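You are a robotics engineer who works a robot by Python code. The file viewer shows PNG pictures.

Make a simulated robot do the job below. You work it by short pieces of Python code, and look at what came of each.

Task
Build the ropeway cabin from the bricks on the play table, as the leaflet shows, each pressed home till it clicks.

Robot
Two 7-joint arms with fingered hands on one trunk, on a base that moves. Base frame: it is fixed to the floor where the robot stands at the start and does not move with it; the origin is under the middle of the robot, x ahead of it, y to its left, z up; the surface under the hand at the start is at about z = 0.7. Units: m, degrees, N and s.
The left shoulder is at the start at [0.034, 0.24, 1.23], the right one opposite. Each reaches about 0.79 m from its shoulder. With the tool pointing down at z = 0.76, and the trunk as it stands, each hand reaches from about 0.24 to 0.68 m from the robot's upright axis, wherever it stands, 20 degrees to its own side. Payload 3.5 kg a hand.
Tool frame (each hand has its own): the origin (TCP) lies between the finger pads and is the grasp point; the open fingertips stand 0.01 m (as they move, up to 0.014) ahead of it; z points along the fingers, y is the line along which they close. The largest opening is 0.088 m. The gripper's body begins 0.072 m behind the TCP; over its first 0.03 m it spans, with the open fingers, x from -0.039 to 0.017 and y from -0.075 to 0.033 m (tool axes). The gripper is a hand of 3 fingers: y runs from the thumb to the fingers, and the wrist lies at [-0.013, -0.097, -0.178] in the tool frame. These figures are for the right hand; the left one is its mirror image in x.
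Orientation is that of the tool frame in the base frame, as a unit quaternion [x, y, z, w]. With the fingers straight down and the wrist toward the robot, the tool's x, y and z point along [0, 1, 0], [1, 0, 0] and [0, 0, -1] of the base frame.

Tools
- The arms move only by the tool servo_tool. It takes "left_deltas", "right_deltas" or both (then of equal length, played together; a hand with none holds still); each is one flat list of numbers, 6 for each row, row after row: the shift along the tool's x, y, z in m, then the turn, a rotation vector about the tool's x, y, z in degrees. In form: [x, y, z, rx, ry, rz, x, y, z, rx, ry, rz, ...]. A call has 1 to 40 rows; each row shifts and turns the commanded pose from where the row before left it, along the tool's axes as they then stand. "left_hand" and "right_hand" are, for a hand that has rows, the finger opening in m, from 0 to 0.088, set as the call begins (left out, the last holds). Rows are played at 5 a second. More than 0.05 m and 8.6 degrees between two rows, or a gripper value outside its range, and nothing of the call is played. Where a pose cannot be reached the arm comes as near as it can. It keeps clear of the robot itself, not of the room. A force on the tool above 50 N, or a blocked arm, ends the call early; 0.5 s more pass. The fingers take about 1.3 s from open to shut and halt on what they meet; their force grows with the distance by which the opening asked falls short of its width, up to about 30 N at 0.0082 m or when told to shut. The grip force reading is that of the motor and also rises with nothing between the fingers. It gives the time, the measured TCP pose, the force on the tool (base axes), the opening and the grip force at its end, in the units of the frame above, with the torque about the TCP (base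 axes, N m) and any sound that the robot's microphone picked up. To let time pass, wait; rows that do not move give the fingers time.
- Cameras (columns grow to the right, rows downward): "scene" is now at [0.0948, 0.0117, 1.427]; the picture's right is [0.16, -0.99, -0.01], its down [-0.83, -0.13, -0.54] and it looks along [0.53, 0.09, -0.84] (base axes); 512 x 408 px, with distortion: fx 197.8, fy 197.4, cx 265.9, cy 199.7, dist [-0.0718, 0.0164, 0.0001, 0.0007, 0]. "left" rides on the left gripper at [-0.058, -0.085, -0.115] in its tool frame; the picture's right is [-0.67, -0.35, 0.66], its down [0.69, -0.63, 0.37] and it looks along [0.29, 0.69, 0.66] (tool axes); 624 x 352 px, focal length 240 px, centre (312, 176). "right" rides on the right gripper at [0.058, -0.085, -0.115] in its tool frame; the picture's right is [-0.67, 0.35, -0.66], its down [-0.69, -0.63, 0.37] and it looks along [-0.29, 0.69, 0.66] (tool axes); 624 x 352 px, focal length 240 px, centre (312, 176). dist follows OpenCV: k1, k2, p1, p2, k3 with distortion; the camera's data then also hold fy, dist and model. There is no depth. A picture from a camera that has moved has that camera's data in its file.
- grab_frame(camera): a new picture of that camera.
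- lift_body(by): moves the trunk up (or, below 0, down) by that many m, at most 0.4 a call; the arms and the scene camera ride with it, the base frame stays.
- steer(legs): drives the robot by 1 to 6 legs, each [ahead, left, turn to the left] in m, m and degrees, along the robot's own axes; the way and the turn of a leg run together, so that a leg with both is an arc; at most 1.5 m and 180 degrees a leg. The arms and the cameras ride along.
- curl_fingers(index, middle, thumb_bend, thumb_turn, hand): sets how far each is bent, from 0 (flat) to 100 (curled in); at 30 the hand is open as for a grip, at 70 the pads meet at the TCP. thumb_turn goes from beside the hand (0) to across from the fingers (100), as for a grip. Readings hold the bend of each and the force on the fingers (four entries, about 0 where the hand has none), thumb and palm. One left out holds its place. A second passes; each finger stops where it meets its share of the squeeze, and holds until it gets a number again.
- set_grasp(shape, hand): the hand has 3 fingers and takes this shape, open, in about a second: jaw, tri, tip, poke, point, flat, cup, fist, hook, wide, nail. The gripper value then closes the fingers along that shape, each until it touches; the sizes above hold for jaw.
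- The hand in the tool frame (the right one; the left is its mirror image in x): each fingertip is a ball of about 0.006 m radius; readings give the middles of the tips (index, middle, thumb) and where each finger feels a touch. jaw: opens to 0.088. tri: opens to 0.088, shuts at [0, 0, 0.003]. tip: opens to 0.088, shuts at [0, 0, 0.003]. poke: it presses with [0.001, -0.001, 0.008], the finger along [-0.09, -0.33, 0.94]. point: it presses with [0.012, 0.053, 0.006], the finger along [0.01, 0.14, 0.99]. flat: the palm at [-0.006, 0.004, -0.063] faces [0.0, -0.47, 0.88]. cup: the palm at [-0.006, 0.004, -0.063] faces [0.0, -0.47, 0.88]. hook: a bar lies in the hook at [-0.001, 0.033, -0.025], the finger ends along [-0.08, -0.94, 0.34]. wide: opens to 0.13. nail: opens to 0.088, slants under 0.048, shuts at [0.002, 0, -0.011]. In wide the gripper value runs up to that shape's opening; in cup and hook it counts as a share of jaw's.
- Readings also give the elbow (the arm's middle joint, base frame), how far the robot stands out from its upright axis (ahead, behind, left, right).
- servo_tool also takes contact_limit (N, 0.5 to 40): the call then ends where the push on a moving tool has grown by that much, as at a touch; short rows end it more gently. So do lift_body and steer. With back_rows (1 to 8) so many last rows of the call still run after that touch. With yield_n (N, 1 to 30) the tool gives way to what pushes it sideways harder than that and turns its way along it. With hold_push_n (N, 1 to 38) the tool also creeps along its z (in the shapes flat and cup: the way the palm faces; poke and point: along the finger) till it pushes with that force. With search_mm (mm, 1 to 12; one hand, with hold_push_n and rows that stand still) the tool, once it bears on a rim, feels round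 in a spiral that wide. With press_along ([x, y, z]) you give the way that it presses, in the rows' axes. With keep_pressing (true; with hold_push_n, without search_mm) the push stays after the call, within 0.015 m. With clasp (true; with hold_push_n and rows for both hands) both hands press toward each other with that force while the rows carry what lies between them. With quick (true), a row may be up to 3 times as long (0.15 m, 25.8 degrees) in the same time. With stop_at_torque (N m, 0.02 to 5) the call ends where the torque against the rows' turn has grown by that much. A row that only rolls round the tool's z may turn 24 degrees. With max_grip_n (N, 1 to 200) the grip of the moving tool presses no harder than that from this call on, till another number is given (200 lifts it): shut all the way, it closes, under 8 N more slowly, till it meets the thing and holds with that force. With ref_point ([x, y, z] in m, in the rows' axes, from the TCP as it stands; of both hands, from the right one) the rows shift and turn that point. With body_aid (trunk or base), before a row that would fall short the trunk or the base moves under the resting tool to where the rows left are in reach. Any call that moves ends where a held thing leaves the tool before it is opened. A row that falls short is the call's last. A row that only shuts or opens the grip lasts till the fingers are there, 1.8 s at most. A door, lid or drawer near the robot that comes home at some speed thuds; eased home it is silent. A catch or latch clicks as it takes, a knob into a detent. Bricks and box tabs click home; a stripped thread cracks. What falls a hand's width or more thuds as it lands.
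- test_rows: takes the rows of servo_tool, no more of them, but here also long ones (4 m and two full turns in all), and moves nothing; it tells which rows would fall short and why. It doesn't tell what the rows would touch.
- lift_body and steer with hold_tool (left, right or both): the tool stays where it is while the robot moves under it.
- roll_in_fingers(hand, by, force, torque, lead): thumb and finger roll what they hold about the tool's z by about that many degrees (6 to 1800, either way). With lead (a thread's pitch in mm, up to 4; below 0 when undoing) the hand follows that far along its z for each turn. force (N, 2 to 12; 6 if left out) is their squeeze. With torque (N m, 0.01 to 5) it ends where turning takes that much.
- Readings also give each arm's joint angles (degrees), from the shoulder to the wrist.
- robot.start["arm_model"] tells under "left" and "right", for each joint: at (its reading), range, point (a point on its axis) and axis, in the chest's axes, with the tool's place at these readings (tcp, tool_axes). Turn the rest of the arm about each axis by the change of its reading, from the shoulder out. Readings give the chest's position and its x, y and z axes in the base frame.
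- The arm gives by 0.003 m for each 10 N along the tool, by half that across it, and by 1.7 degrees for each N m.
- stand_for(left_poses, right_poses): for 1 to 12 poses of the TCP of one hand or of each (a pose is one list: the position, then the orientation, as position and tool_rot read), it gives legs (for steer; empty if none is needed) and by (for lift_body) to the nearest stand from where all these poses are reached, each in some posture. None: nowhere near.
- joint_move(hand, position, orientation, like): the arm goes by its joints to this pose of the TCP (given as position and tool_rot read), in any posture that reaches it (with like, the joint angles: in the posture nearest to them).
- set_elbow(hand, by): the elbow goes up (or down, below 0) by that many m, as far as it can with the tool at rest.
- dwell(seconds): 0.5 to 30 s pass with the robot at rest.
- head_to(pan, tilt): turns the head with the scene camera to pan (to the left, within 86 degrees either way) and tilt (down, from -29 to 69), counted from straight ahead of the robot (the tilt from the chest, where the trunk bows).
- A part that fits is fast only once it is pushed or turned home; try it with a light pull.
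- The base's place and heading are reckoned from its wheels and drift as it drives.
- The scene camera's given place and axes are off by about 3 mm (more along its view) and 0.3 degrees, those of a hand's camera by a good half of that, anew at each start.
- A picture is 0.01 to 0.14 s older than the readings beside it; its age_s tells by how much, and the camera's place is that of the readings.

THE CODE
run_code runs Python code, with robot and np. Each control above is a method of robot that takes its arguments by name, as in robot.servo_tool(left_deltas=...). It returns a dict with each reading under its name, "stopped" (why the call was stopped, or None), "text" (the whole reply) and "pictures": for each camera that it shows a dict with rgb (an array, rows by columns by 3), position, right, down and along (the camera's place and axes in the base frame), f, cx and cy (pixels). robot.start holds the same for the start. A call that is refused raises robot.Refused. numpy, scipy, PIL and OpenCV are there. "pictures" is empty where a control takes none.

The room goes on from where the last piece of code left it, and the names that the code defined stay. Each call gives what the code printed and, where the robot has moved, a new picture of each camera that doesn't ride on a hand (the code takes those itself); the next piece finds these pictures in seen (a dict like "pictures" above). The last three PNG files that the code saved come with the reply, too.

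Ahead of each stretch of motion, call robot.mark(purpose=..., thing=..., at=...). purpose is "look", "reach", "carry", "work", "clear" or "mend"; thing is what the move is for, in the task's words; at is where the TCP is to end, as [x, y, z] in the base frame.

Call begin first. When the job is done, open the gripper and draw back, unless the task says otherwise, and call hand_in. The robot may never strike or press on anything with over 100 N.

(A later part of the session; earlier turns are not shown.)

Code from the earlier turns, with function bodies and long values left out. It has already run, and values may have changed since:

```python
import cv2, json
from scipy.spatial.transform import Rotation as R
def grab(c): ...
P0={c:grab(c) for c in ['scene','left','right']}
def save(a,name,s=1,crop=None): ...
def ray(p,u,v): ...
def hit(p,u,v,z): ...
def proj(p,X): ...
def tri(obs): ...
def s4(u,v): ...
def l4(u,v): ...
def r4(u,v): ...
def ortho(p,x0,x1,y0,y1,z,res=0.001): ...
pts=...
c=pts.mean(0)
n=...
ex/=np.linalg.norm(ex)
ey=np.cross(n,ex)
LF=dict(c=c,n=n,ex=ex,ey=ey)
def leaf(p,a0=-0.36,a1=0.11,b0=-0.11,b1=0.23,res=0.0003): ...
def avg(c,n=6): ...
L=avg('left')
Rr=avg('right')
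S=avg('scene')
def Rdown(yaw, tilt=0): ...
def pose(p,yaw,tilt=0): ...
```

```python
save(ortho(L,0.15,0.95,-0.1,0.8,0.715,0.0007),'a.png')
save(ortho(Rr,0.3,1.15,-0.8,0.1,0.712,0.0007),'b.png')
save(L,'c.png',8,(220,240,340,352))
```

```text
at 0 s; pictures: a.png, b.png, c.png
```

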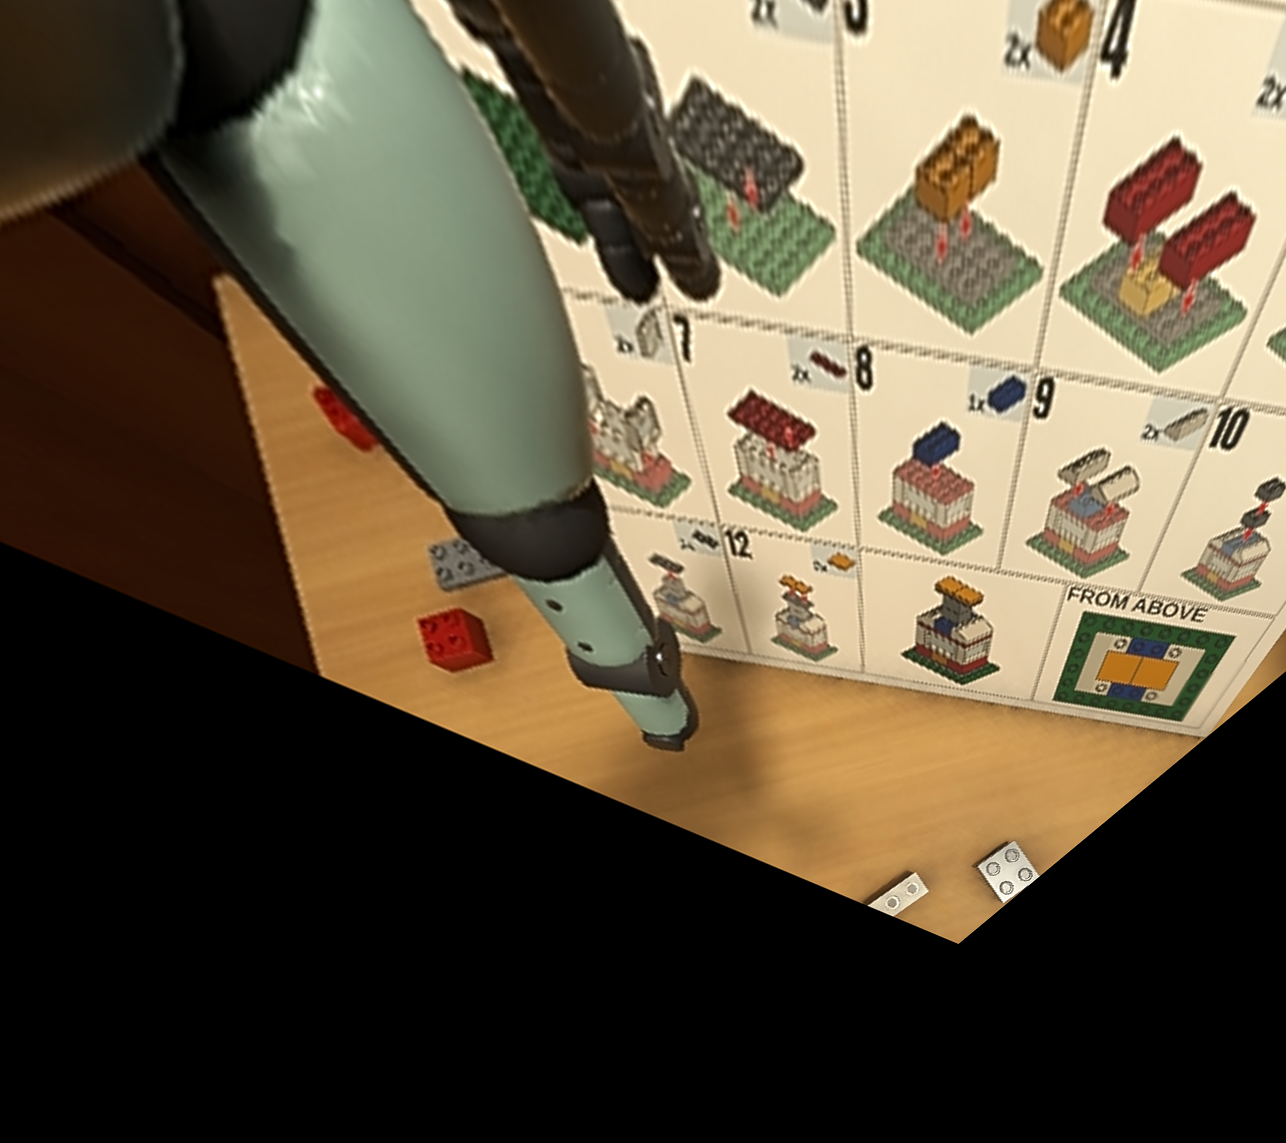

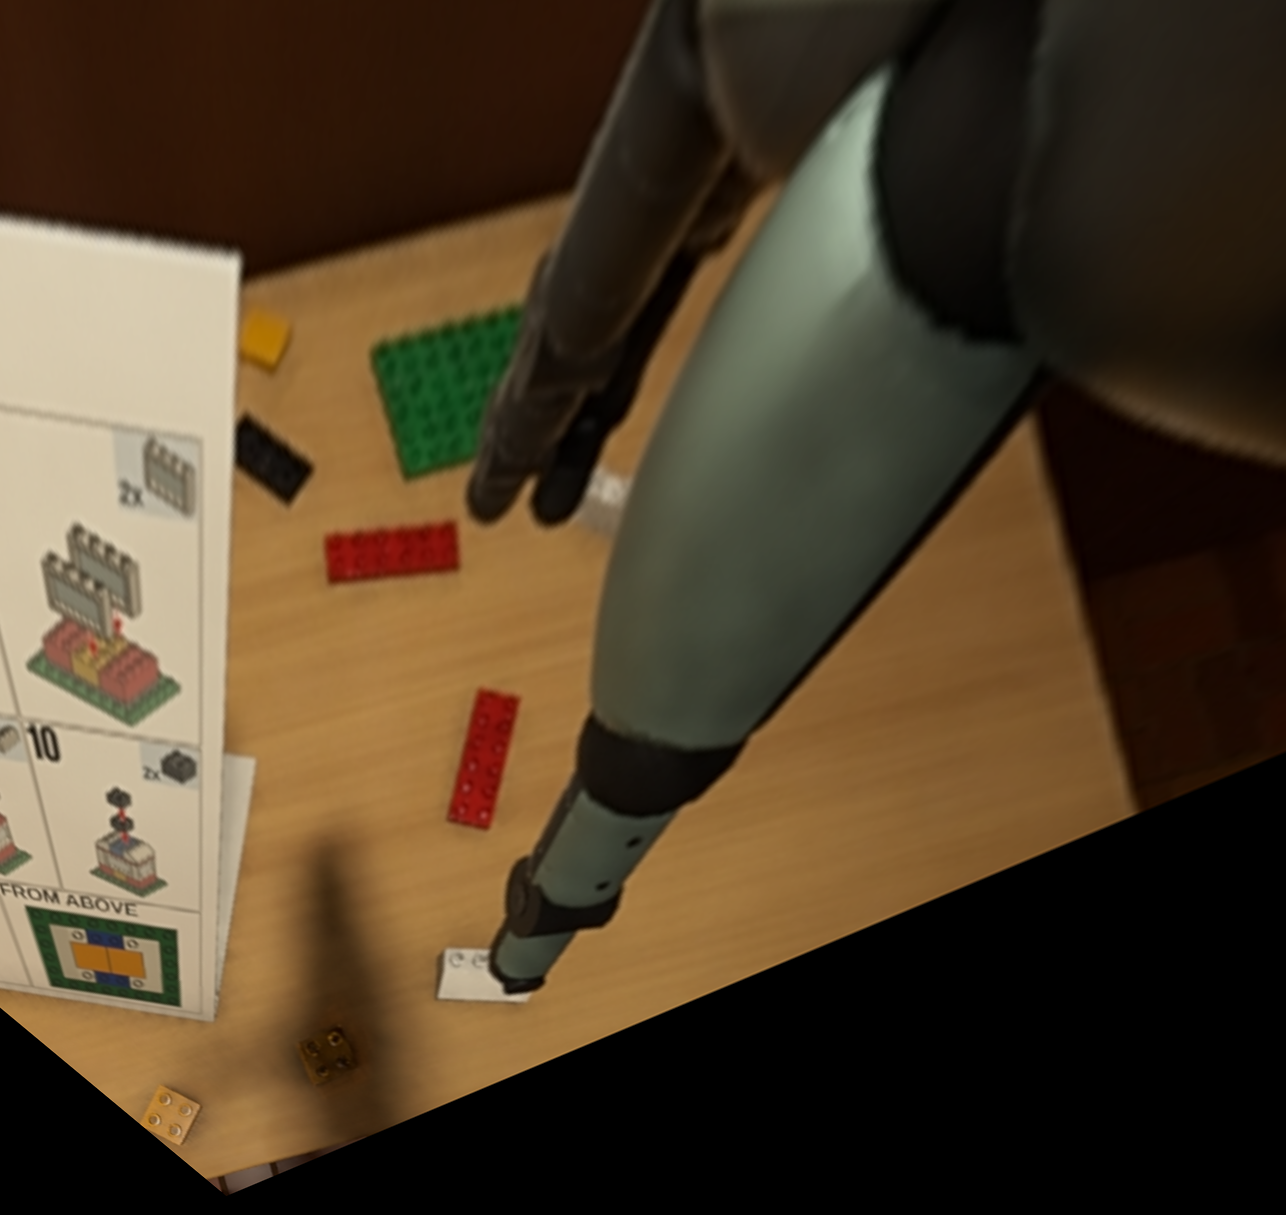

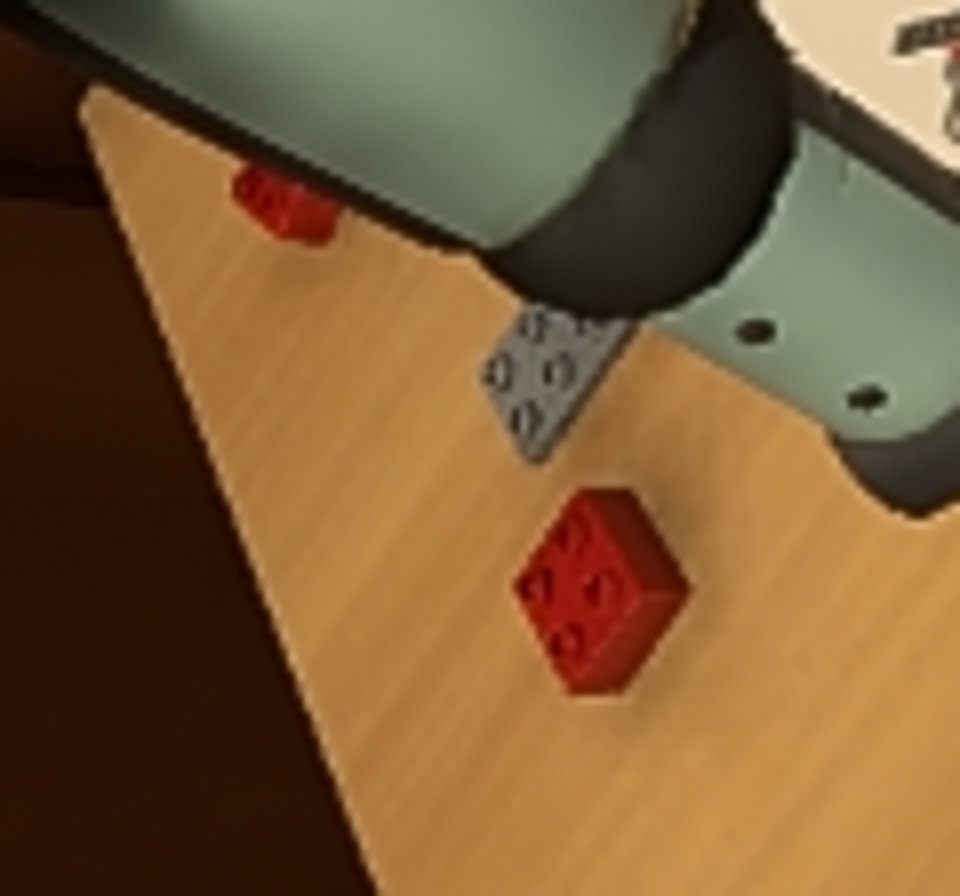

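```python
import time, os
print(os.cpu_count())
lib=r'''
import numpy as np, cv2
from PIL import Image, ImageDraw
from scipy.spatial.transform import Rotation as R, Slerp
from scipy.optimize import least_squares
ST=dict(robot.start) if 'ST' not in globals() else ST
LOG=[] if 'LOG' not in globals() else LOG
def upd(r):
    for k,v in r.items():
        if k not in('pictures',): ST[k]=v
    LOG.append({k:v for k,v in r.items() if k!='pictures'})
    return r
def tcp(h): return np.array(ST[h+'_position'],float), R.from_quat(ST[h+'_tool_rot']).as_matrix()
def yawof(M): return np.degrees(np.arctan2(M[1,1],M[0,1]))
def Rz(a): return R.from_euler('z',a,degrees=True).as_matrix()
def brief(r,hs=('left','right')):
    known=set(robot.start.keys())
    print('t',r.get('time_s'),'stopped',r.get('stopped'),{k:v for k,v in r.items() if k not in known and 'elbow' not in k})
    for h in hs:
        p,M=tcp(h)
        print(' ',h,p,'yaw %.1f'%yawof(M),'z',M[:,2].round(3),'F',r.get(h+'_ft_force'),'M',r.get(h+'_moment'),'op',r.get(h+'_opening'),'g',r.get(h+'_gripper_force'),'ff',r.get(h+'_finger forces'))
AM=robot.start['arm_model']
def fk(h,q,full=False):
    m=AM[h]; Rm=np.eye(3); t=np.zeros(3); pts=[];axs=[]
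    for i in range(7):
        a=np.array(m['axis'][i]);a=a/np.linalg.norm(a); p=np.array(m['point'][i])
        pts.append(Rm@p+t); axs.append(Rm@a)
        Ri=cv2.Rodrigues(a*np.radians(q[i]-m['at'][i]))[0]
        t=Rm@(p-Ri@p)+t; Rm=Rm@Ri
    P=Rm@np.array(m['tcp'])+t; M=Rm@np.array(m['tool_axes']).T
    return (P,M,np.array(pts),np.array(axs)) if full else (P,M)
def chest(): return np.array(ST['chest position'],float),np.array(ST['chest axes'],float).T
def ik(h,P,M,ch=None,q0=None,it=80,marg=3):
    cp,cM=ch if ch is not None else chest()
    Pc=cM.T@(np.array(P)-cp); Mc=cM.T@M
    q=np.array(q0 if q0 is not None else ST[h+'_joint angles'],float)
    rg=np.array(AM[h]['range']); lo=rg[:,0]+marg; hi=rg[:,1]-marg
    for k in range(it):
        p,m,pts,axs=fk(h,q,True)
        e=np.r_[Pc-p,0.25*cv2.Rodrigues(Mc@m.T)[0].ravel()]
        if np.linalg.norm(e)<3e-4: break
        J=np.r_[np.cross(axs,p-pts).T,0.25*axs.T]
        for _ in range(2):
            dq=J.T@np.linalg.solve(J@J.T+4e-4*np.eye(6),e)
            sat=((q<=lo+1e-6)&(dq<0))|((q>=hi-1e-6)&(dq>0))
            if not sat.any(): break
            J[:,sat]=0
        dq=np.degrees(dq); dq*=min(1,15/np.abs(dq).max())
        q=np.clip(q+dq,lo,hi)
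    return q,np.linalg.norm(e),(cM@pts.T).T+cp
def smooth_path(p0,M0,wps,vmax=0.04,wmax=7.5,blend=0.03,n=None,ease=True,amax=0.014):
    """wps: list of (p,M). returns list of (p,M) rows along a corner-rounded path with eased speed"""
    Ps=[np.array(p0,float)]+[np.array(w[0],float) for w in wps]; Ms=[M0]+[w[1] for w in wps]
    dp=[];dr=[];rv=[np.zeros(3)]
    # dense samples
    DP=[];DQ=[]
    for i in range(len(Ps)-1):
        ang=np.degrees(R.from_matrix(Ms[i].T@Ms[i+1]).magnitude()); d=np.linalg.norm(Ps[i+1]-Ps[i])
        k=max(2,int(max(d/0.001,ang/wmax*vmax/0.001)))
        ts=np.arange(k)/k
        DP+=list(Ps[i]+ts[:,None]*(Ps[i+1]-Ps[i])); DQ+=list(Slerp([0,1],R.from_matrix([Ms[i],Ms[i+1]]))(ts).as_quat())
    DP.append(Ps[-1]);DQ.append(R.from_matrix(Ms[-1]).as_quat())
    DP=np.array(DP);DQ=np.array(DQ)
    for i in range(1,len(DQ)):
        if DQ[i]@DQ[i-1]<0: DQ[i]*=-1
    N=len(DP); b=int(blend/0.001)
    if len(wps)>1 and b>0:
        X=np.c_[DP,DQ]; cs=np.r_[np.zeros((1,7)),np.cumsum(X,0)]; Y=X.copy()
        for i in range(N):
            w=min(b,i,N-1-i); Y[i]=(cs[i+w+1]-cs[i-w])/(2*w+1)
        DP=Y[:,:3];DQ=Y[:,3:]/np.linalg.norm(Y[:,3:],axis=1)[:,None]
    RR=R.from_quat(DQ)
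    ds=np.maximum(np.linalg.norm(np.diff(DP,axis=0),axis=1),np.degrees((RR[:-1].inv()*RR[1:]).magnitude())/wmax*vmax)+1e-9
    s=np.r_[0,np.cumsum(ds)]; Lt=s[-1]
    def prof(n):
        i=np.arange(n); v=np.minimum(vmax,amax*np.minimum(i+0.7,n-i-0.3)) if ease else np.full(n,vmax)
        return v
    if n is None:
        n=1
        while prof(n).sum()<Lt: n+=1
    v=prof(n); sv=np.cumsum(v)/v.sum()*Lt
    out=[]
    for x in sv:
        j=min(np.searchsorted(s,x),N-1); j=max(j,1); f=np.clip((x-s[j-1])/(s[j]-s[j-1]),0,1)
        out.append((DP[j-1]*(1-f)+DP[j]*f,R.from_quat(DQ[j-1]*(1-f)+DQ[j]*f).as_matrix()))
    out[-1]=(Ps[-1],Ms[-1])
    return out
def todeltas(p0,M0,rows):
    out=[];p,M=p0,M0
    for P,N in rows:
        out+=list(M.T@(P-p))+list(R.from_matrix(M.T@N).as_rotvec(degrees=True)); p,M=P,N
    return [float(x) for x in out]
def plan(left=None,right=None,**kw):
    W={h:w for h,w in (('left',left),('right',right)) if w}
    rows={h:smooth_path(*tcp(h),w,**kw) for h,w in W.items()}
    n=max(len(r) for r in rows.values())
    rows={h:smooth_path(*tcp(h),w,**{**kw,'n':n}) for h,w in W.items()}
    return rows,{h+'_deltas':todeltas(*tcp(h),r) for h,r in rows.items()}
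def test(left=None,right=None,**kw):
    rows,d=plan(left,right,**kw); r=robot.test_rows(**d); print(len(list(rows.values())[0]),'rows:',r['text']); return r
PK=('vmax','wmax','blend','n','ease','amax')
def go(left=None,right=None,quiet=False,**kw):
    rows,d=plan(left,right,**{k:v for k,v in kw.items() if k in PK})
    r=upd(robot.servo_tool(**d,**{k:v for k,v in kw.items() if k not in PK}))
    if not quiet:
        brief(r,list(rows))
        for h in rows:
            p,M=tcp(h); print('   err mm',((p-rows[h][-1][0])*1000).round(1),'deg',R.from_matrix(M@rows[h][-1][1].T).as_rotvec(degrees=True).round(2),'q',ST[h+'_joint angles'],'n',len(rows[h]))
    return r
def mark(purpose,thing,at): robot.mark(purpose=purpose,thing=thing,at=[round(float(x),4) for x in at])
'''
open('lib.py','w').write(lib); exec(lib)
for h in ['left','right']:
    cp,cM=chest(); p,m,pts,axs=fk(h,ST[h+'_joint angles'],True); print(cM@p+cp,tcp(h)[0],(cM@m).round(3))
test(left=[([0.42,0.40,0.99],Rdown(0)),([0.52,0.50,0.97],Rdown(-30))])
test(left=[([0.42,0.40,0.99],Rdown(0)),([0.555,0.45,0.9],Rdown(8)),([0.555,0.45,0.71],Rdown(8))])
```

```text
2
[0.41720236 0.20516499 0.9801942 ] [0.4202 0.2036 0.9784] [[-0.  1.  0.]
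 [ 1.  0.  0.]
 [ 0.  0. -1.]]
[ 0.44434832 -0.13331891  0.99516172] [ 0.4476 -0.1343  0.9925] [[ 0.001  1.     0.   ]
 [ 1.    -0.001  0.002]
 [ 0.002  0.    -1.   ]]
12 rows: every row is in reach
left fingertips at the last pose, as now bent (base frame): [[0.559, 0.472, 0.969], [0.567, 0.483, 0.968], [0.476, 0.526, 0.97]]
17 rows: every row is in reach
left fingertips at the last pose, as now bent (base frame): [[0.604, 0.452, 0.709], [0.603, 0.466, 0.708], [0.505, 0.443, 0.71]]
at 0 s; pictures: scene
```

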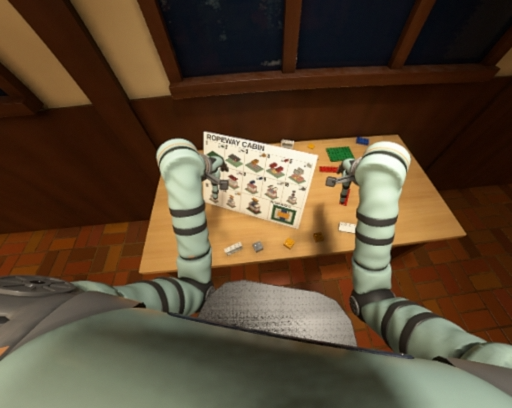

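```python
CAMT={}
for h,p in (('left',P0['left']),('right',P0['right'])):
    P,M=tcp(h); CAMT[h]=(M.T@(p['position']-P), M.T@np.stack([p['right'],p['down'],p['along']],1)); print(CAMT[h][0].round(4),CAMT[h][1].round(4))
def vcam(h,P,M):
    t,C=CAMT[h]; C=M@C
    return dict(position=np.array(P)+M@t,right=C[:,0],down=C[:,1],along=C[:,2],f=240.3,cx=312.,cy=176.)
hm=np.zeros((352,624),np.uint8)
cv2.fillPoly(hm,[np.array([(0,150),(110,195),(175,145),(240,130),(315,165),(305,190),(290,205),(320,245),(380,295),(372,318),(325,303),(275,275),(215,245),(200,285),(160,325),(150,352),(0,352)])],1)
HM={'left':hm,'right':hm[:,::-1]}
LC=[LF['c']+a*LF['ex']+b*LF['ey'] for a,b in [(-0.331,-0.094),(0.089,-0.094),(0.089,0.208),(-0.331,0.208)]]
print(np.round(LC,3))
TB=np.array([[0.168,0.502],[0.511,-0.747],[1.105,-0.585],[0.762,0.664]])
def leafhit(o,W):
    d=W-o; t=((LF['c']-o)@LF['n'])/(d@LF['n']); X=o+t[:,None]*d-LF['c']; a=X@LF['ex']; b=X@LF['ey']
    return (t>0)&(t<1)&(a>-0.331)&(a<0.089)&(b<0.208)&(b>-0.1)
def vismap(h,P,M,res=0.004):
    p=vcam(h,P,M); X,Y=np.meshgrid(np.arange(1.15,0.1,-res),np.arange(0.75,-0.8,-res),indexing='ij')
    W=np.stack([X.ravel(),Y.ravel(),np.full(X.size,0.705)],1); uv=proj(p,W)
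    ok=((W-p['position'])@p['along']>0.01)&(uv[:,0]>=0)&(uv[:,0]<623)&(uv[:,1]>=0)&(uv[:,1]<351)
    u=np.clip(uv,0,[623,351]).astype(int); ok&=HM[h][u[:,1],u[:,0]]==0; ok&=~leafhit(p['position'],W)
    im=np.zeros((*X.shape,3),np.uint8); im[ok.reshape(X.shape)]=(0,160,0)
    f=lambda q:(int((0.75-q[1])/res),int((1.15-q[0])/res))
    cv2.polylines(im,[np.array([f(q) for q in TB])],True,(255,200,0)); cv2.polylines(im,[np.array([f(q) for q in LC])],True,(255,255,255))
    cv2.circle(im,f(P),3,(255,0,0),-1); cv2.circle(im,f((0.555,0.45)),3,(0,255,255),-1)
    return im
ims=[vismap('left',P,Rdown(y)) for P,y in [([0.45,0.5,0.98],0),([0.45,0.5,0.98],-20),([0.52,0.52,0.98],-20),([0.52,0.52,0.98],8),([0.55,0.5,1.05],0),([0.55,0.52,1.0],-30)]]
save(np.vstack([np.hstack(ims[:3]),np.hstack(ims[3:])]),'a.png')
```

```text
[-0.0568 -0.084  -0.115 ] [[-0.6701  0.6854  0.285 ]
 [-0.3488 -0.6297  0.6942]
 [ 0.6552  0.3659  0.6609]]
[ 0.0574 -0.0853 -0.1163] [[-0.6702 -0.6851 -0.2853]
 [ 0.3485 -0.6299  0.6941]
 [-0.6552  0.3659  0.6609]]
[[ 0.503  0.366  0.703]
 [ 0.434 -0.048  0.703]
 [ 0.58  -0.073  0.966]
 [ 0.649  0.341  0.966]]
at 0 s; pictures: a.png
```

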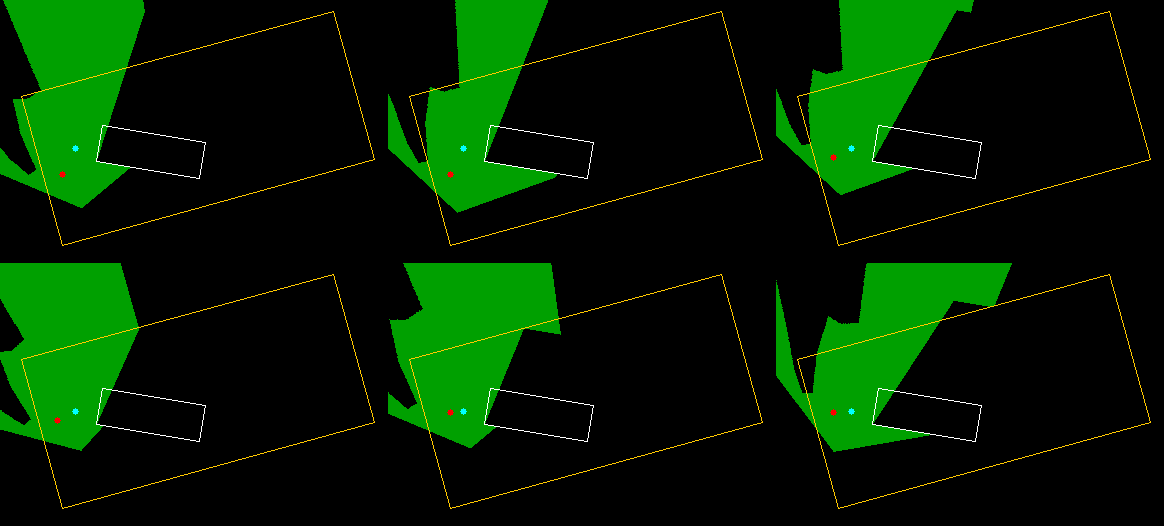

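```python
mark('reach','grey 2x6 plate',[0.47,0.51,0.97])
go(left=[([0.47,0.51,0.97],Rdown(-20))])
L1=avg('left',4); S1=avg('scene',4)
save(L1,'a.png',2.5)
save(leaf(L1,-0.34,-0.05,-0.1,0.21,0.00025),'b.png')
save(S1,'c.png',4,(125,110,480,290))
```

```text
t 3.5 stopped None {"left joints allow a turn about the tool's z of": [80.0, -180.0]}
  left [0.4676 0.5111 0.9724] yaw -20.0 z [ 0.001 -0.002 -1.   ] F [0.6, -0.5, -0.7] M [-0.01, 0.0, 0.0] op 0.0876 g 0.0 ff [0.1, 0.0, 0.0, 0.1, 0.0, 0.1]
   err mm [-2.4  1.1  2.4] deg [-0.09 -0.07  0.05] q [24.8, 35.6, 35.6, 84.9, 85.3, -117.9, -1.1] n 11
1.2973833891802642
0.7966978783700981
at 3 s; pictures: scene, a.png, b.png, c.png
```

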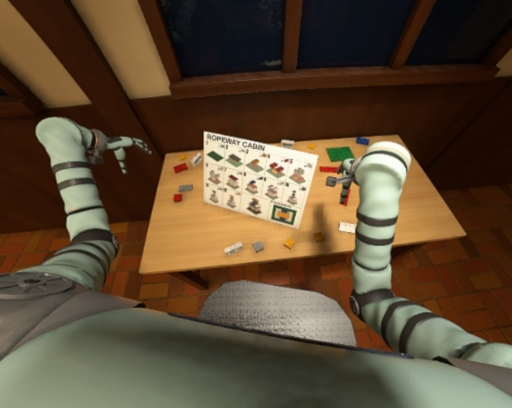

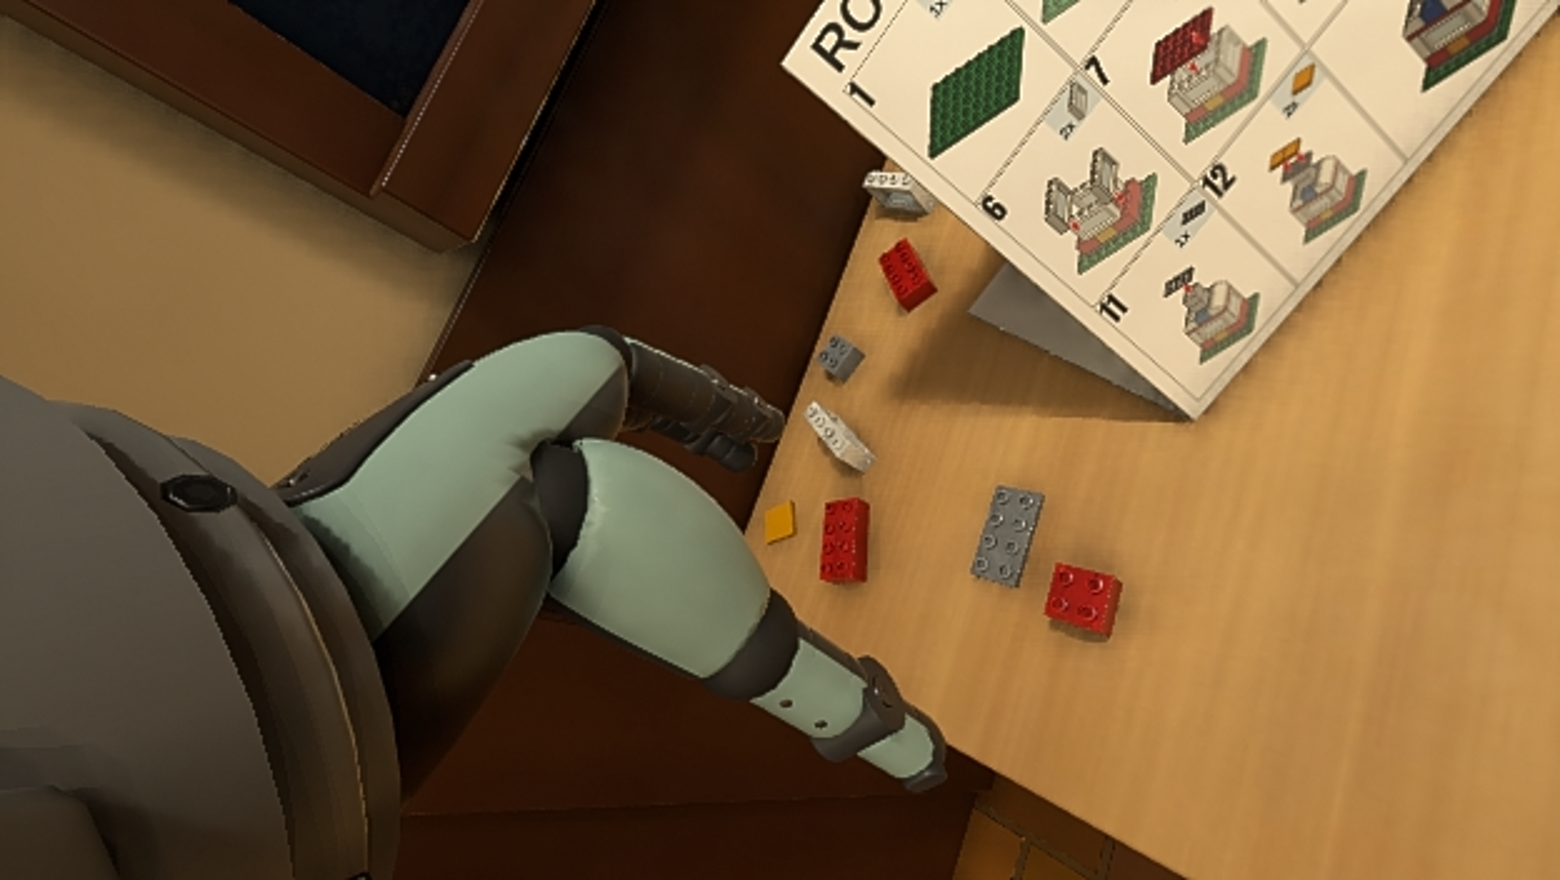

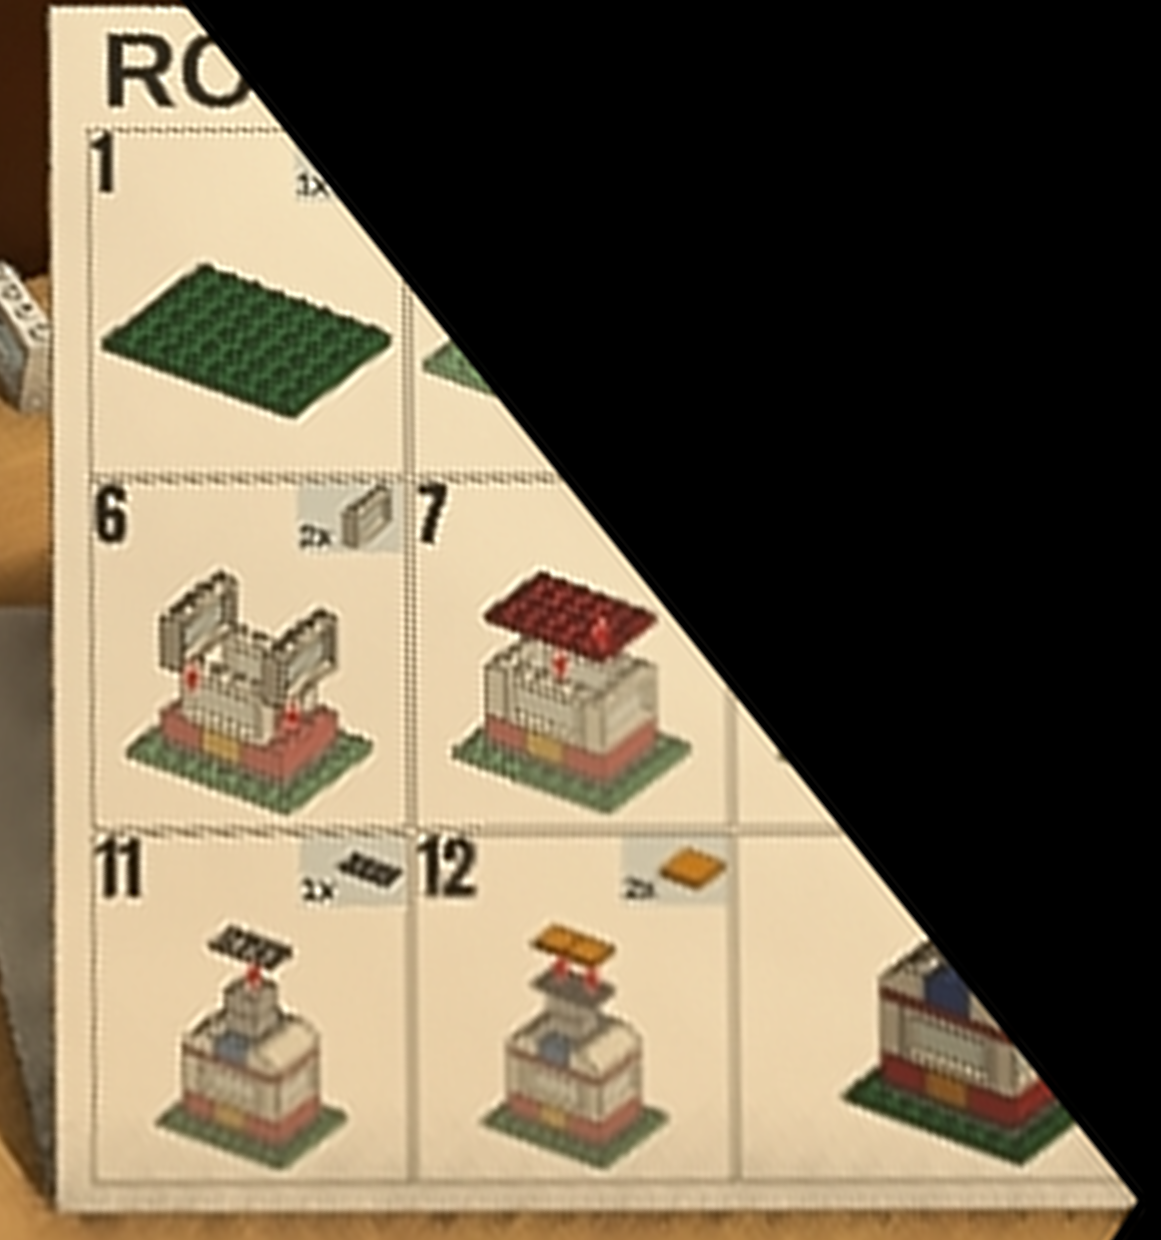

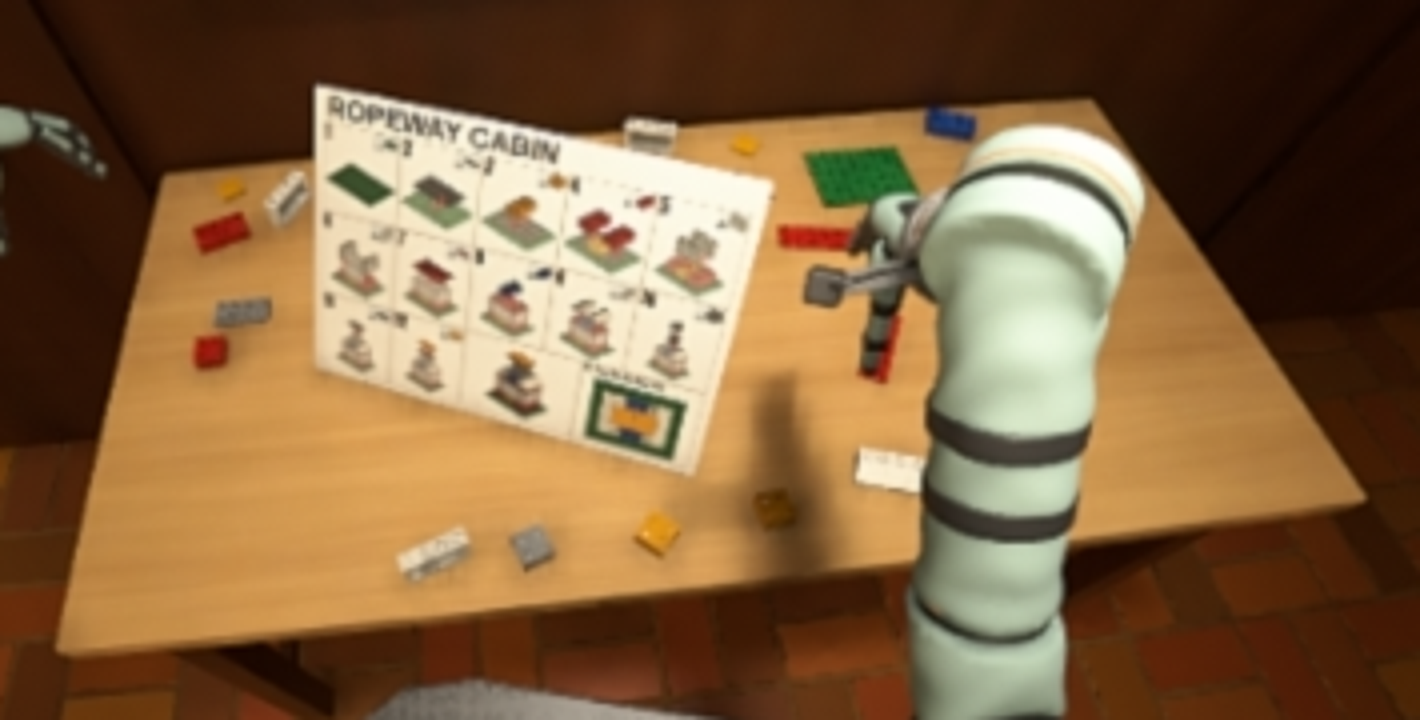

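```python
P,M=tcp('left');p=L1
print((M.T@(p['position']-P)).round(4),(M.T@np.stack([p['right'],p['down'],p['along']],1)).round(4))
cp,cM=chest(); pp,m=fk('left',ST['left_joint angles']); print(cM@pp+cp,P)
print(ST['text'])
def ortho_g(p,x0,x1,y0,y1,z,res,name,step=0.05):
    im=Image.fromarray(ortho(p,x0,x1,y0,y1,z,res)); d=ImageDraw.Draw(im)
    for x in np.arange(np.ceil(x0/step)*step,x1,step):
        d.line([(0,(x1-x)/res),(8,(x1-x)/res)],fill=(0,255,255)); d.text((10,(x1-x)/res-5),'%.2f'%x,fill=(0,255,255))
    for y in np.arange(np.ceil(y0/step)*step,y1,step):
        d.line([((y1-y)/res,0),((y1-y)/res,8)],fill=(0,255,255)); d.text(((y1-y)/res-10,10),'%.2f'%y,fill=(0,255,255))
    im.save(name)
ortho_g(L1,0.45,0.95,0.1,0.65,0.719,0.0006,'a.png')
a=leaf(L,-0.24,-0.08,0.09,0.18,0.0002); b=leaf(L1,-0.32,-0.16,-0.085,0.005,0.0002); c=leaf(L,-0.15,0.01,-0.085,0.005,0.0002); d=leaf(L,-0.08,0.08,0.005,0.095,0.0002)
f=lambda x:x[:450,:800]
save(np.vstack([np.hstack([f(a),f(b)]),np.hstack([f(c),f(d)])]),'b.png')
```

```text
[-0.059  -0.0832 -0.1168] [[-0.6688  0.6868  0.2848]
 [-0.3484 -0.6279  0.6959]
 [ 0.6568  0.3662  0.6592]]
[0.46814456 0.51030877 0.97547307] [0.4676 0.5111 0.9724]
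time_s: 3.5
left_position: [0.4676, 0.5111, 0.9724]
left_tool_rot: [0.819, 0.574, 0.0, 0.001]
left_ft_force: [0.6, -0.5, -0.7]
left_moment: [-0.01, 0.0, 0.0]
left_opening: 0.0876
left_gripper_force: 0.0
left_shape: jaw
left_bend: [30.0, 30.0, 30.0, 97.0]
left_finger forces: [0.1, 0.0, 0.0, 0.1, 0.0, 0.1]
left_fingertips: [[-0.0042, 0.0486, 0.0025], [0.0095, 0.0496, 0.0035], [0.0, -0.0499, 0.0008]]
left_joint angles: [24.8, 35.6, 35.6, 84.9, 85.3, -117.9, -1.1]
left_elbow: [0.1648, 0.4166, 1.0232]
right_position: [0.4479, -0.1336, 0.9929]
right_tool_rot: [0.707, 0.707, -0.002, 0.0]
right_ft_force: [0.1, -0.1, 1.1]
right_moment: [0.01, 0.04, -0.01]
right_opening: 0.0875
right_gripper_force: 0.0
right_shape: jaw
right_bend: [30.0, 30.0, 30.0, 97.0]
right_finger forces: [0.0, 0.0, 0.1, 0.0, 0.0, 0.0]
right_fingertips: [[0.0048, 0.0486, 0.0022], [-0.009, 0.0508, 0.0025], [-0.0001, -0.0499, 0.0013]]
right_joint angles: [25.0, -4.3, -8.2, 123.1, 41.9, -137.7, 62.4]
right_elbow: [0.1633, -0.2024, 0.9612]
left joints allow a turn about the tool's z of: [80.0, -180.0]
trunk travel left (down, up): [-0.306, 0.148]
robot x, y, heading: [0.0026, -0.0002, 0.1]
stands out: [0.535, 0.23, 0.612, 0.302]
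chest position: [-0.0088, 0.001, 1.2315]
chest axes: [[0.9981, -0.0001, -0.0618], [0.0, 1.0, -0.0013], [0.0618, 0.0013, 0.9981]]
head pan, tilt: [9.0, 54.0]
at 3 s; pictures: a.png, b.png
```

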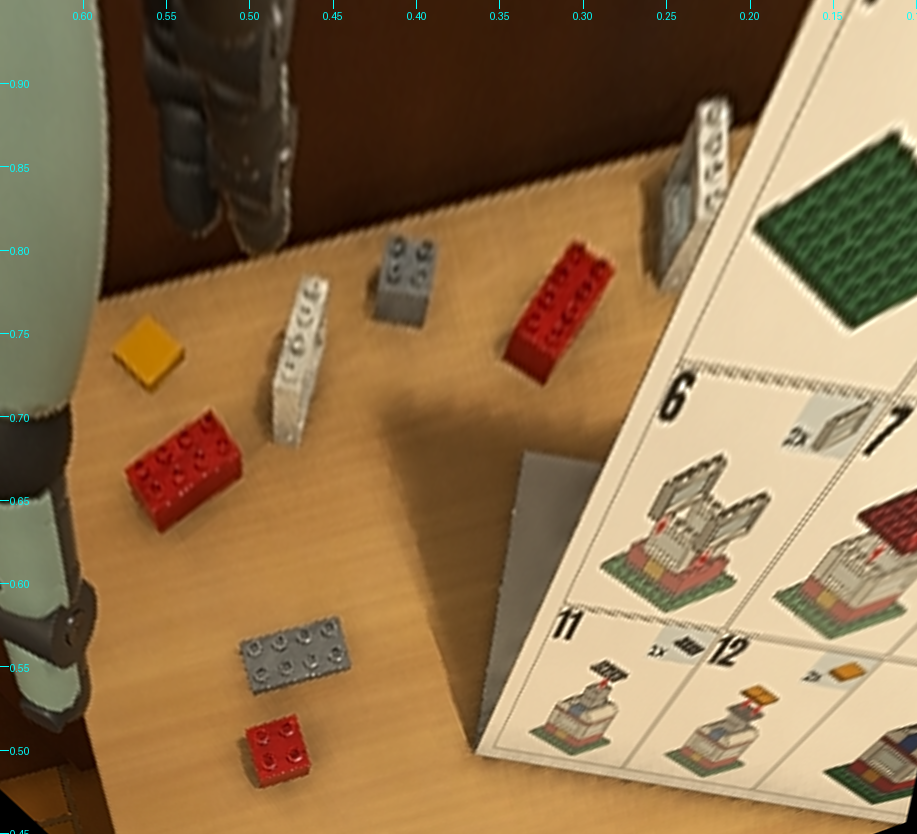

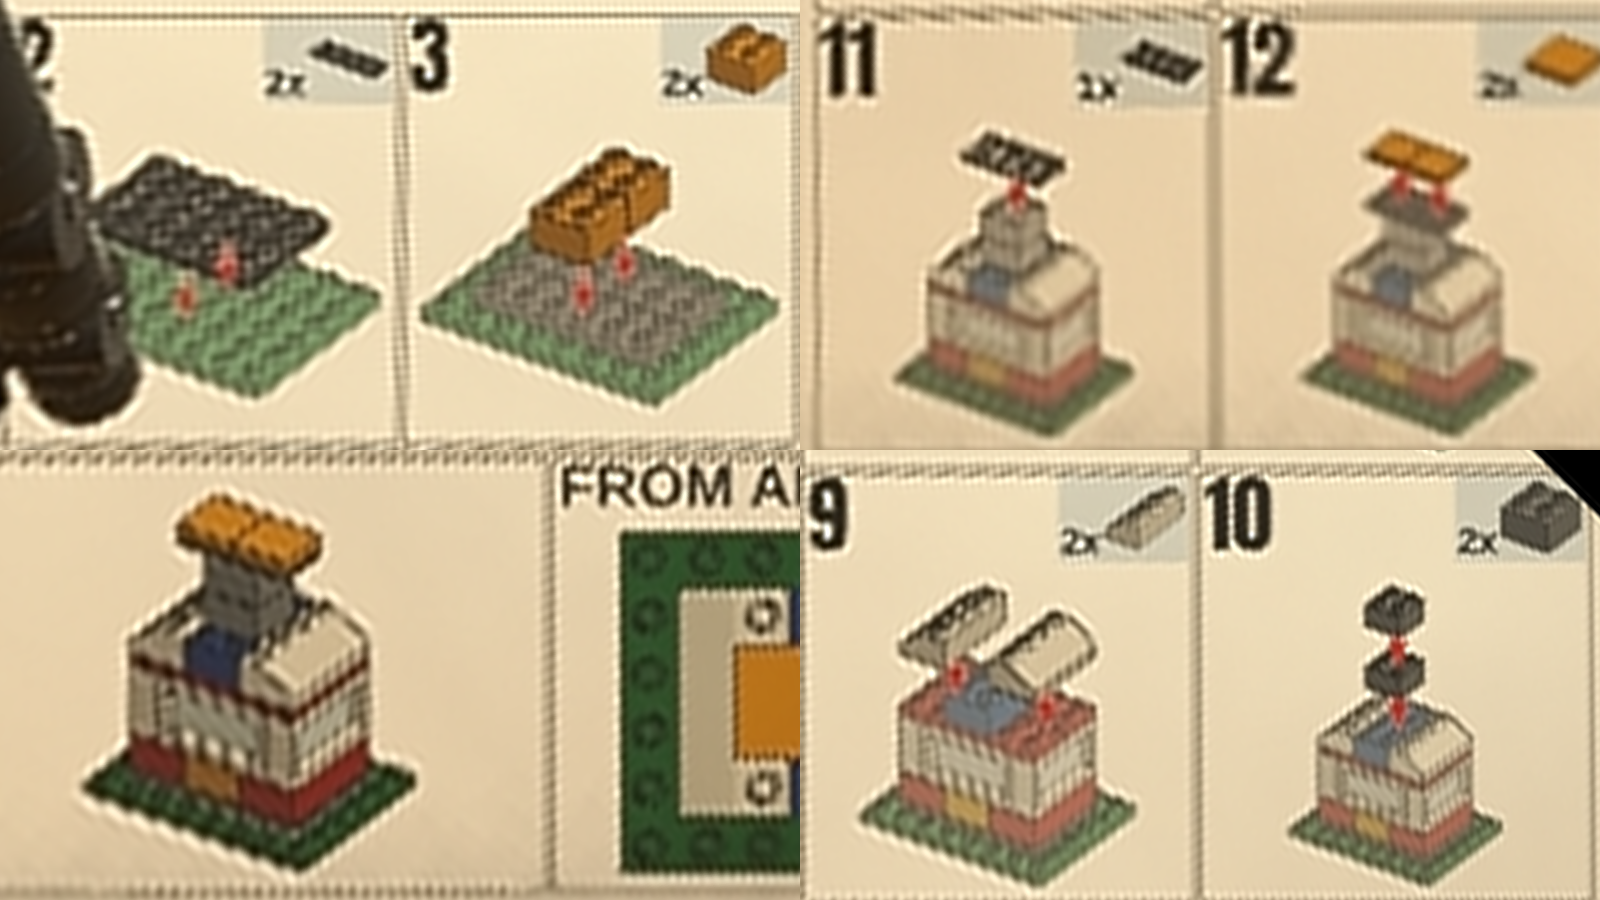

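```python
TH=15.36
def T2B(d,s,z=0): 
    c,s_=np.cos(np.radians(TH)),np.sin(np.radians(TH)); return np.array([c*(d+0.295)-s_*s, s_*(d+0.295)+c*s, z])
def B2T(p):
    c,s_=np.cos(np.radians(TH)),np.sin(np.radians(TH)); return np.array([c*p[0]+s_*p[1]-0.295,-s_*p[0]+c*p[1]]+list(p[2:]))
def orthoT(p,d0=-0.05,d1=0.68,s0=-0.92,s1=0.5,z=0.705,res=0.001,mask=None):
    D,Sx=np.meshgrid(np.arange(d1,d0,-res),np.arange(s1,s0,-res),indexing='ij')
    W=T2B(D.ravel(),Sx.ravel(),np.full(D.size,z)).T; uv=proj(p,W)
    bad=((W-p['position'])@np.array(p['along']))<0.01
    if mask: bad|=leafhit(p['position'],W)
    uv[bad]=-100; uv=uv.reshape(*D.shape,2).astype(np.float32)
    rgb=p['rgb'].copy()
    if mask in HM: rgb[HM[mask]>0]=0
    return cv2.remap(rgb,uv[...,0],uv[...,1],cv2.INTER_CUBIC)
ims=[orthoT(S1,mask='s'),orthoT(Rr,mask='right'),orthoT(L1,mask='left')]
o=ims[0].copy()
for i in ims[1:]:
    m=cv2.erode((i.sum(2)>0).astype(np.uint8),np.ones((9,9)))>0; o[m]=i[m]
save(o,'a.png')
save(np.clip((S1['rgb']/255.)**0.6*255,0,255).astype(np.uint8),'b.png',3,(60,0,512,320))
def l25(u,v): return (u/2.5-0.5,v/2.5-0.5)
for nm,a,b in [('sill lower front left',(341/2,190/2),l25(470,243)),('sill top front left',(338/2,175/2),l25(375,193)),('sill back low',(347/2,198/2),l25(441,250))]:
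    X,e=tri([(S1,*a),(L1,*b)]); print(nm,X.round(3),B2T(X).round(3),e)
```

```text
sill lower front left [0.759 0.49  1.026] [0.566 0.271 1.026] [array([0.7, 0.9]), array([-3.2, -0.2])]
sill top front left [0.757 0.487 1.065] [0.563 0.269 1.065] [array([-1.3, -1.3]), array([5.3, 0. ])]
sill back low [0.76  0.492 1.023] [0.568 0.274 1.023] [array([-2.4, -2.6]), array([ 9.4, -0.2])]
at 3 s; pictures: a.png, b.png
```

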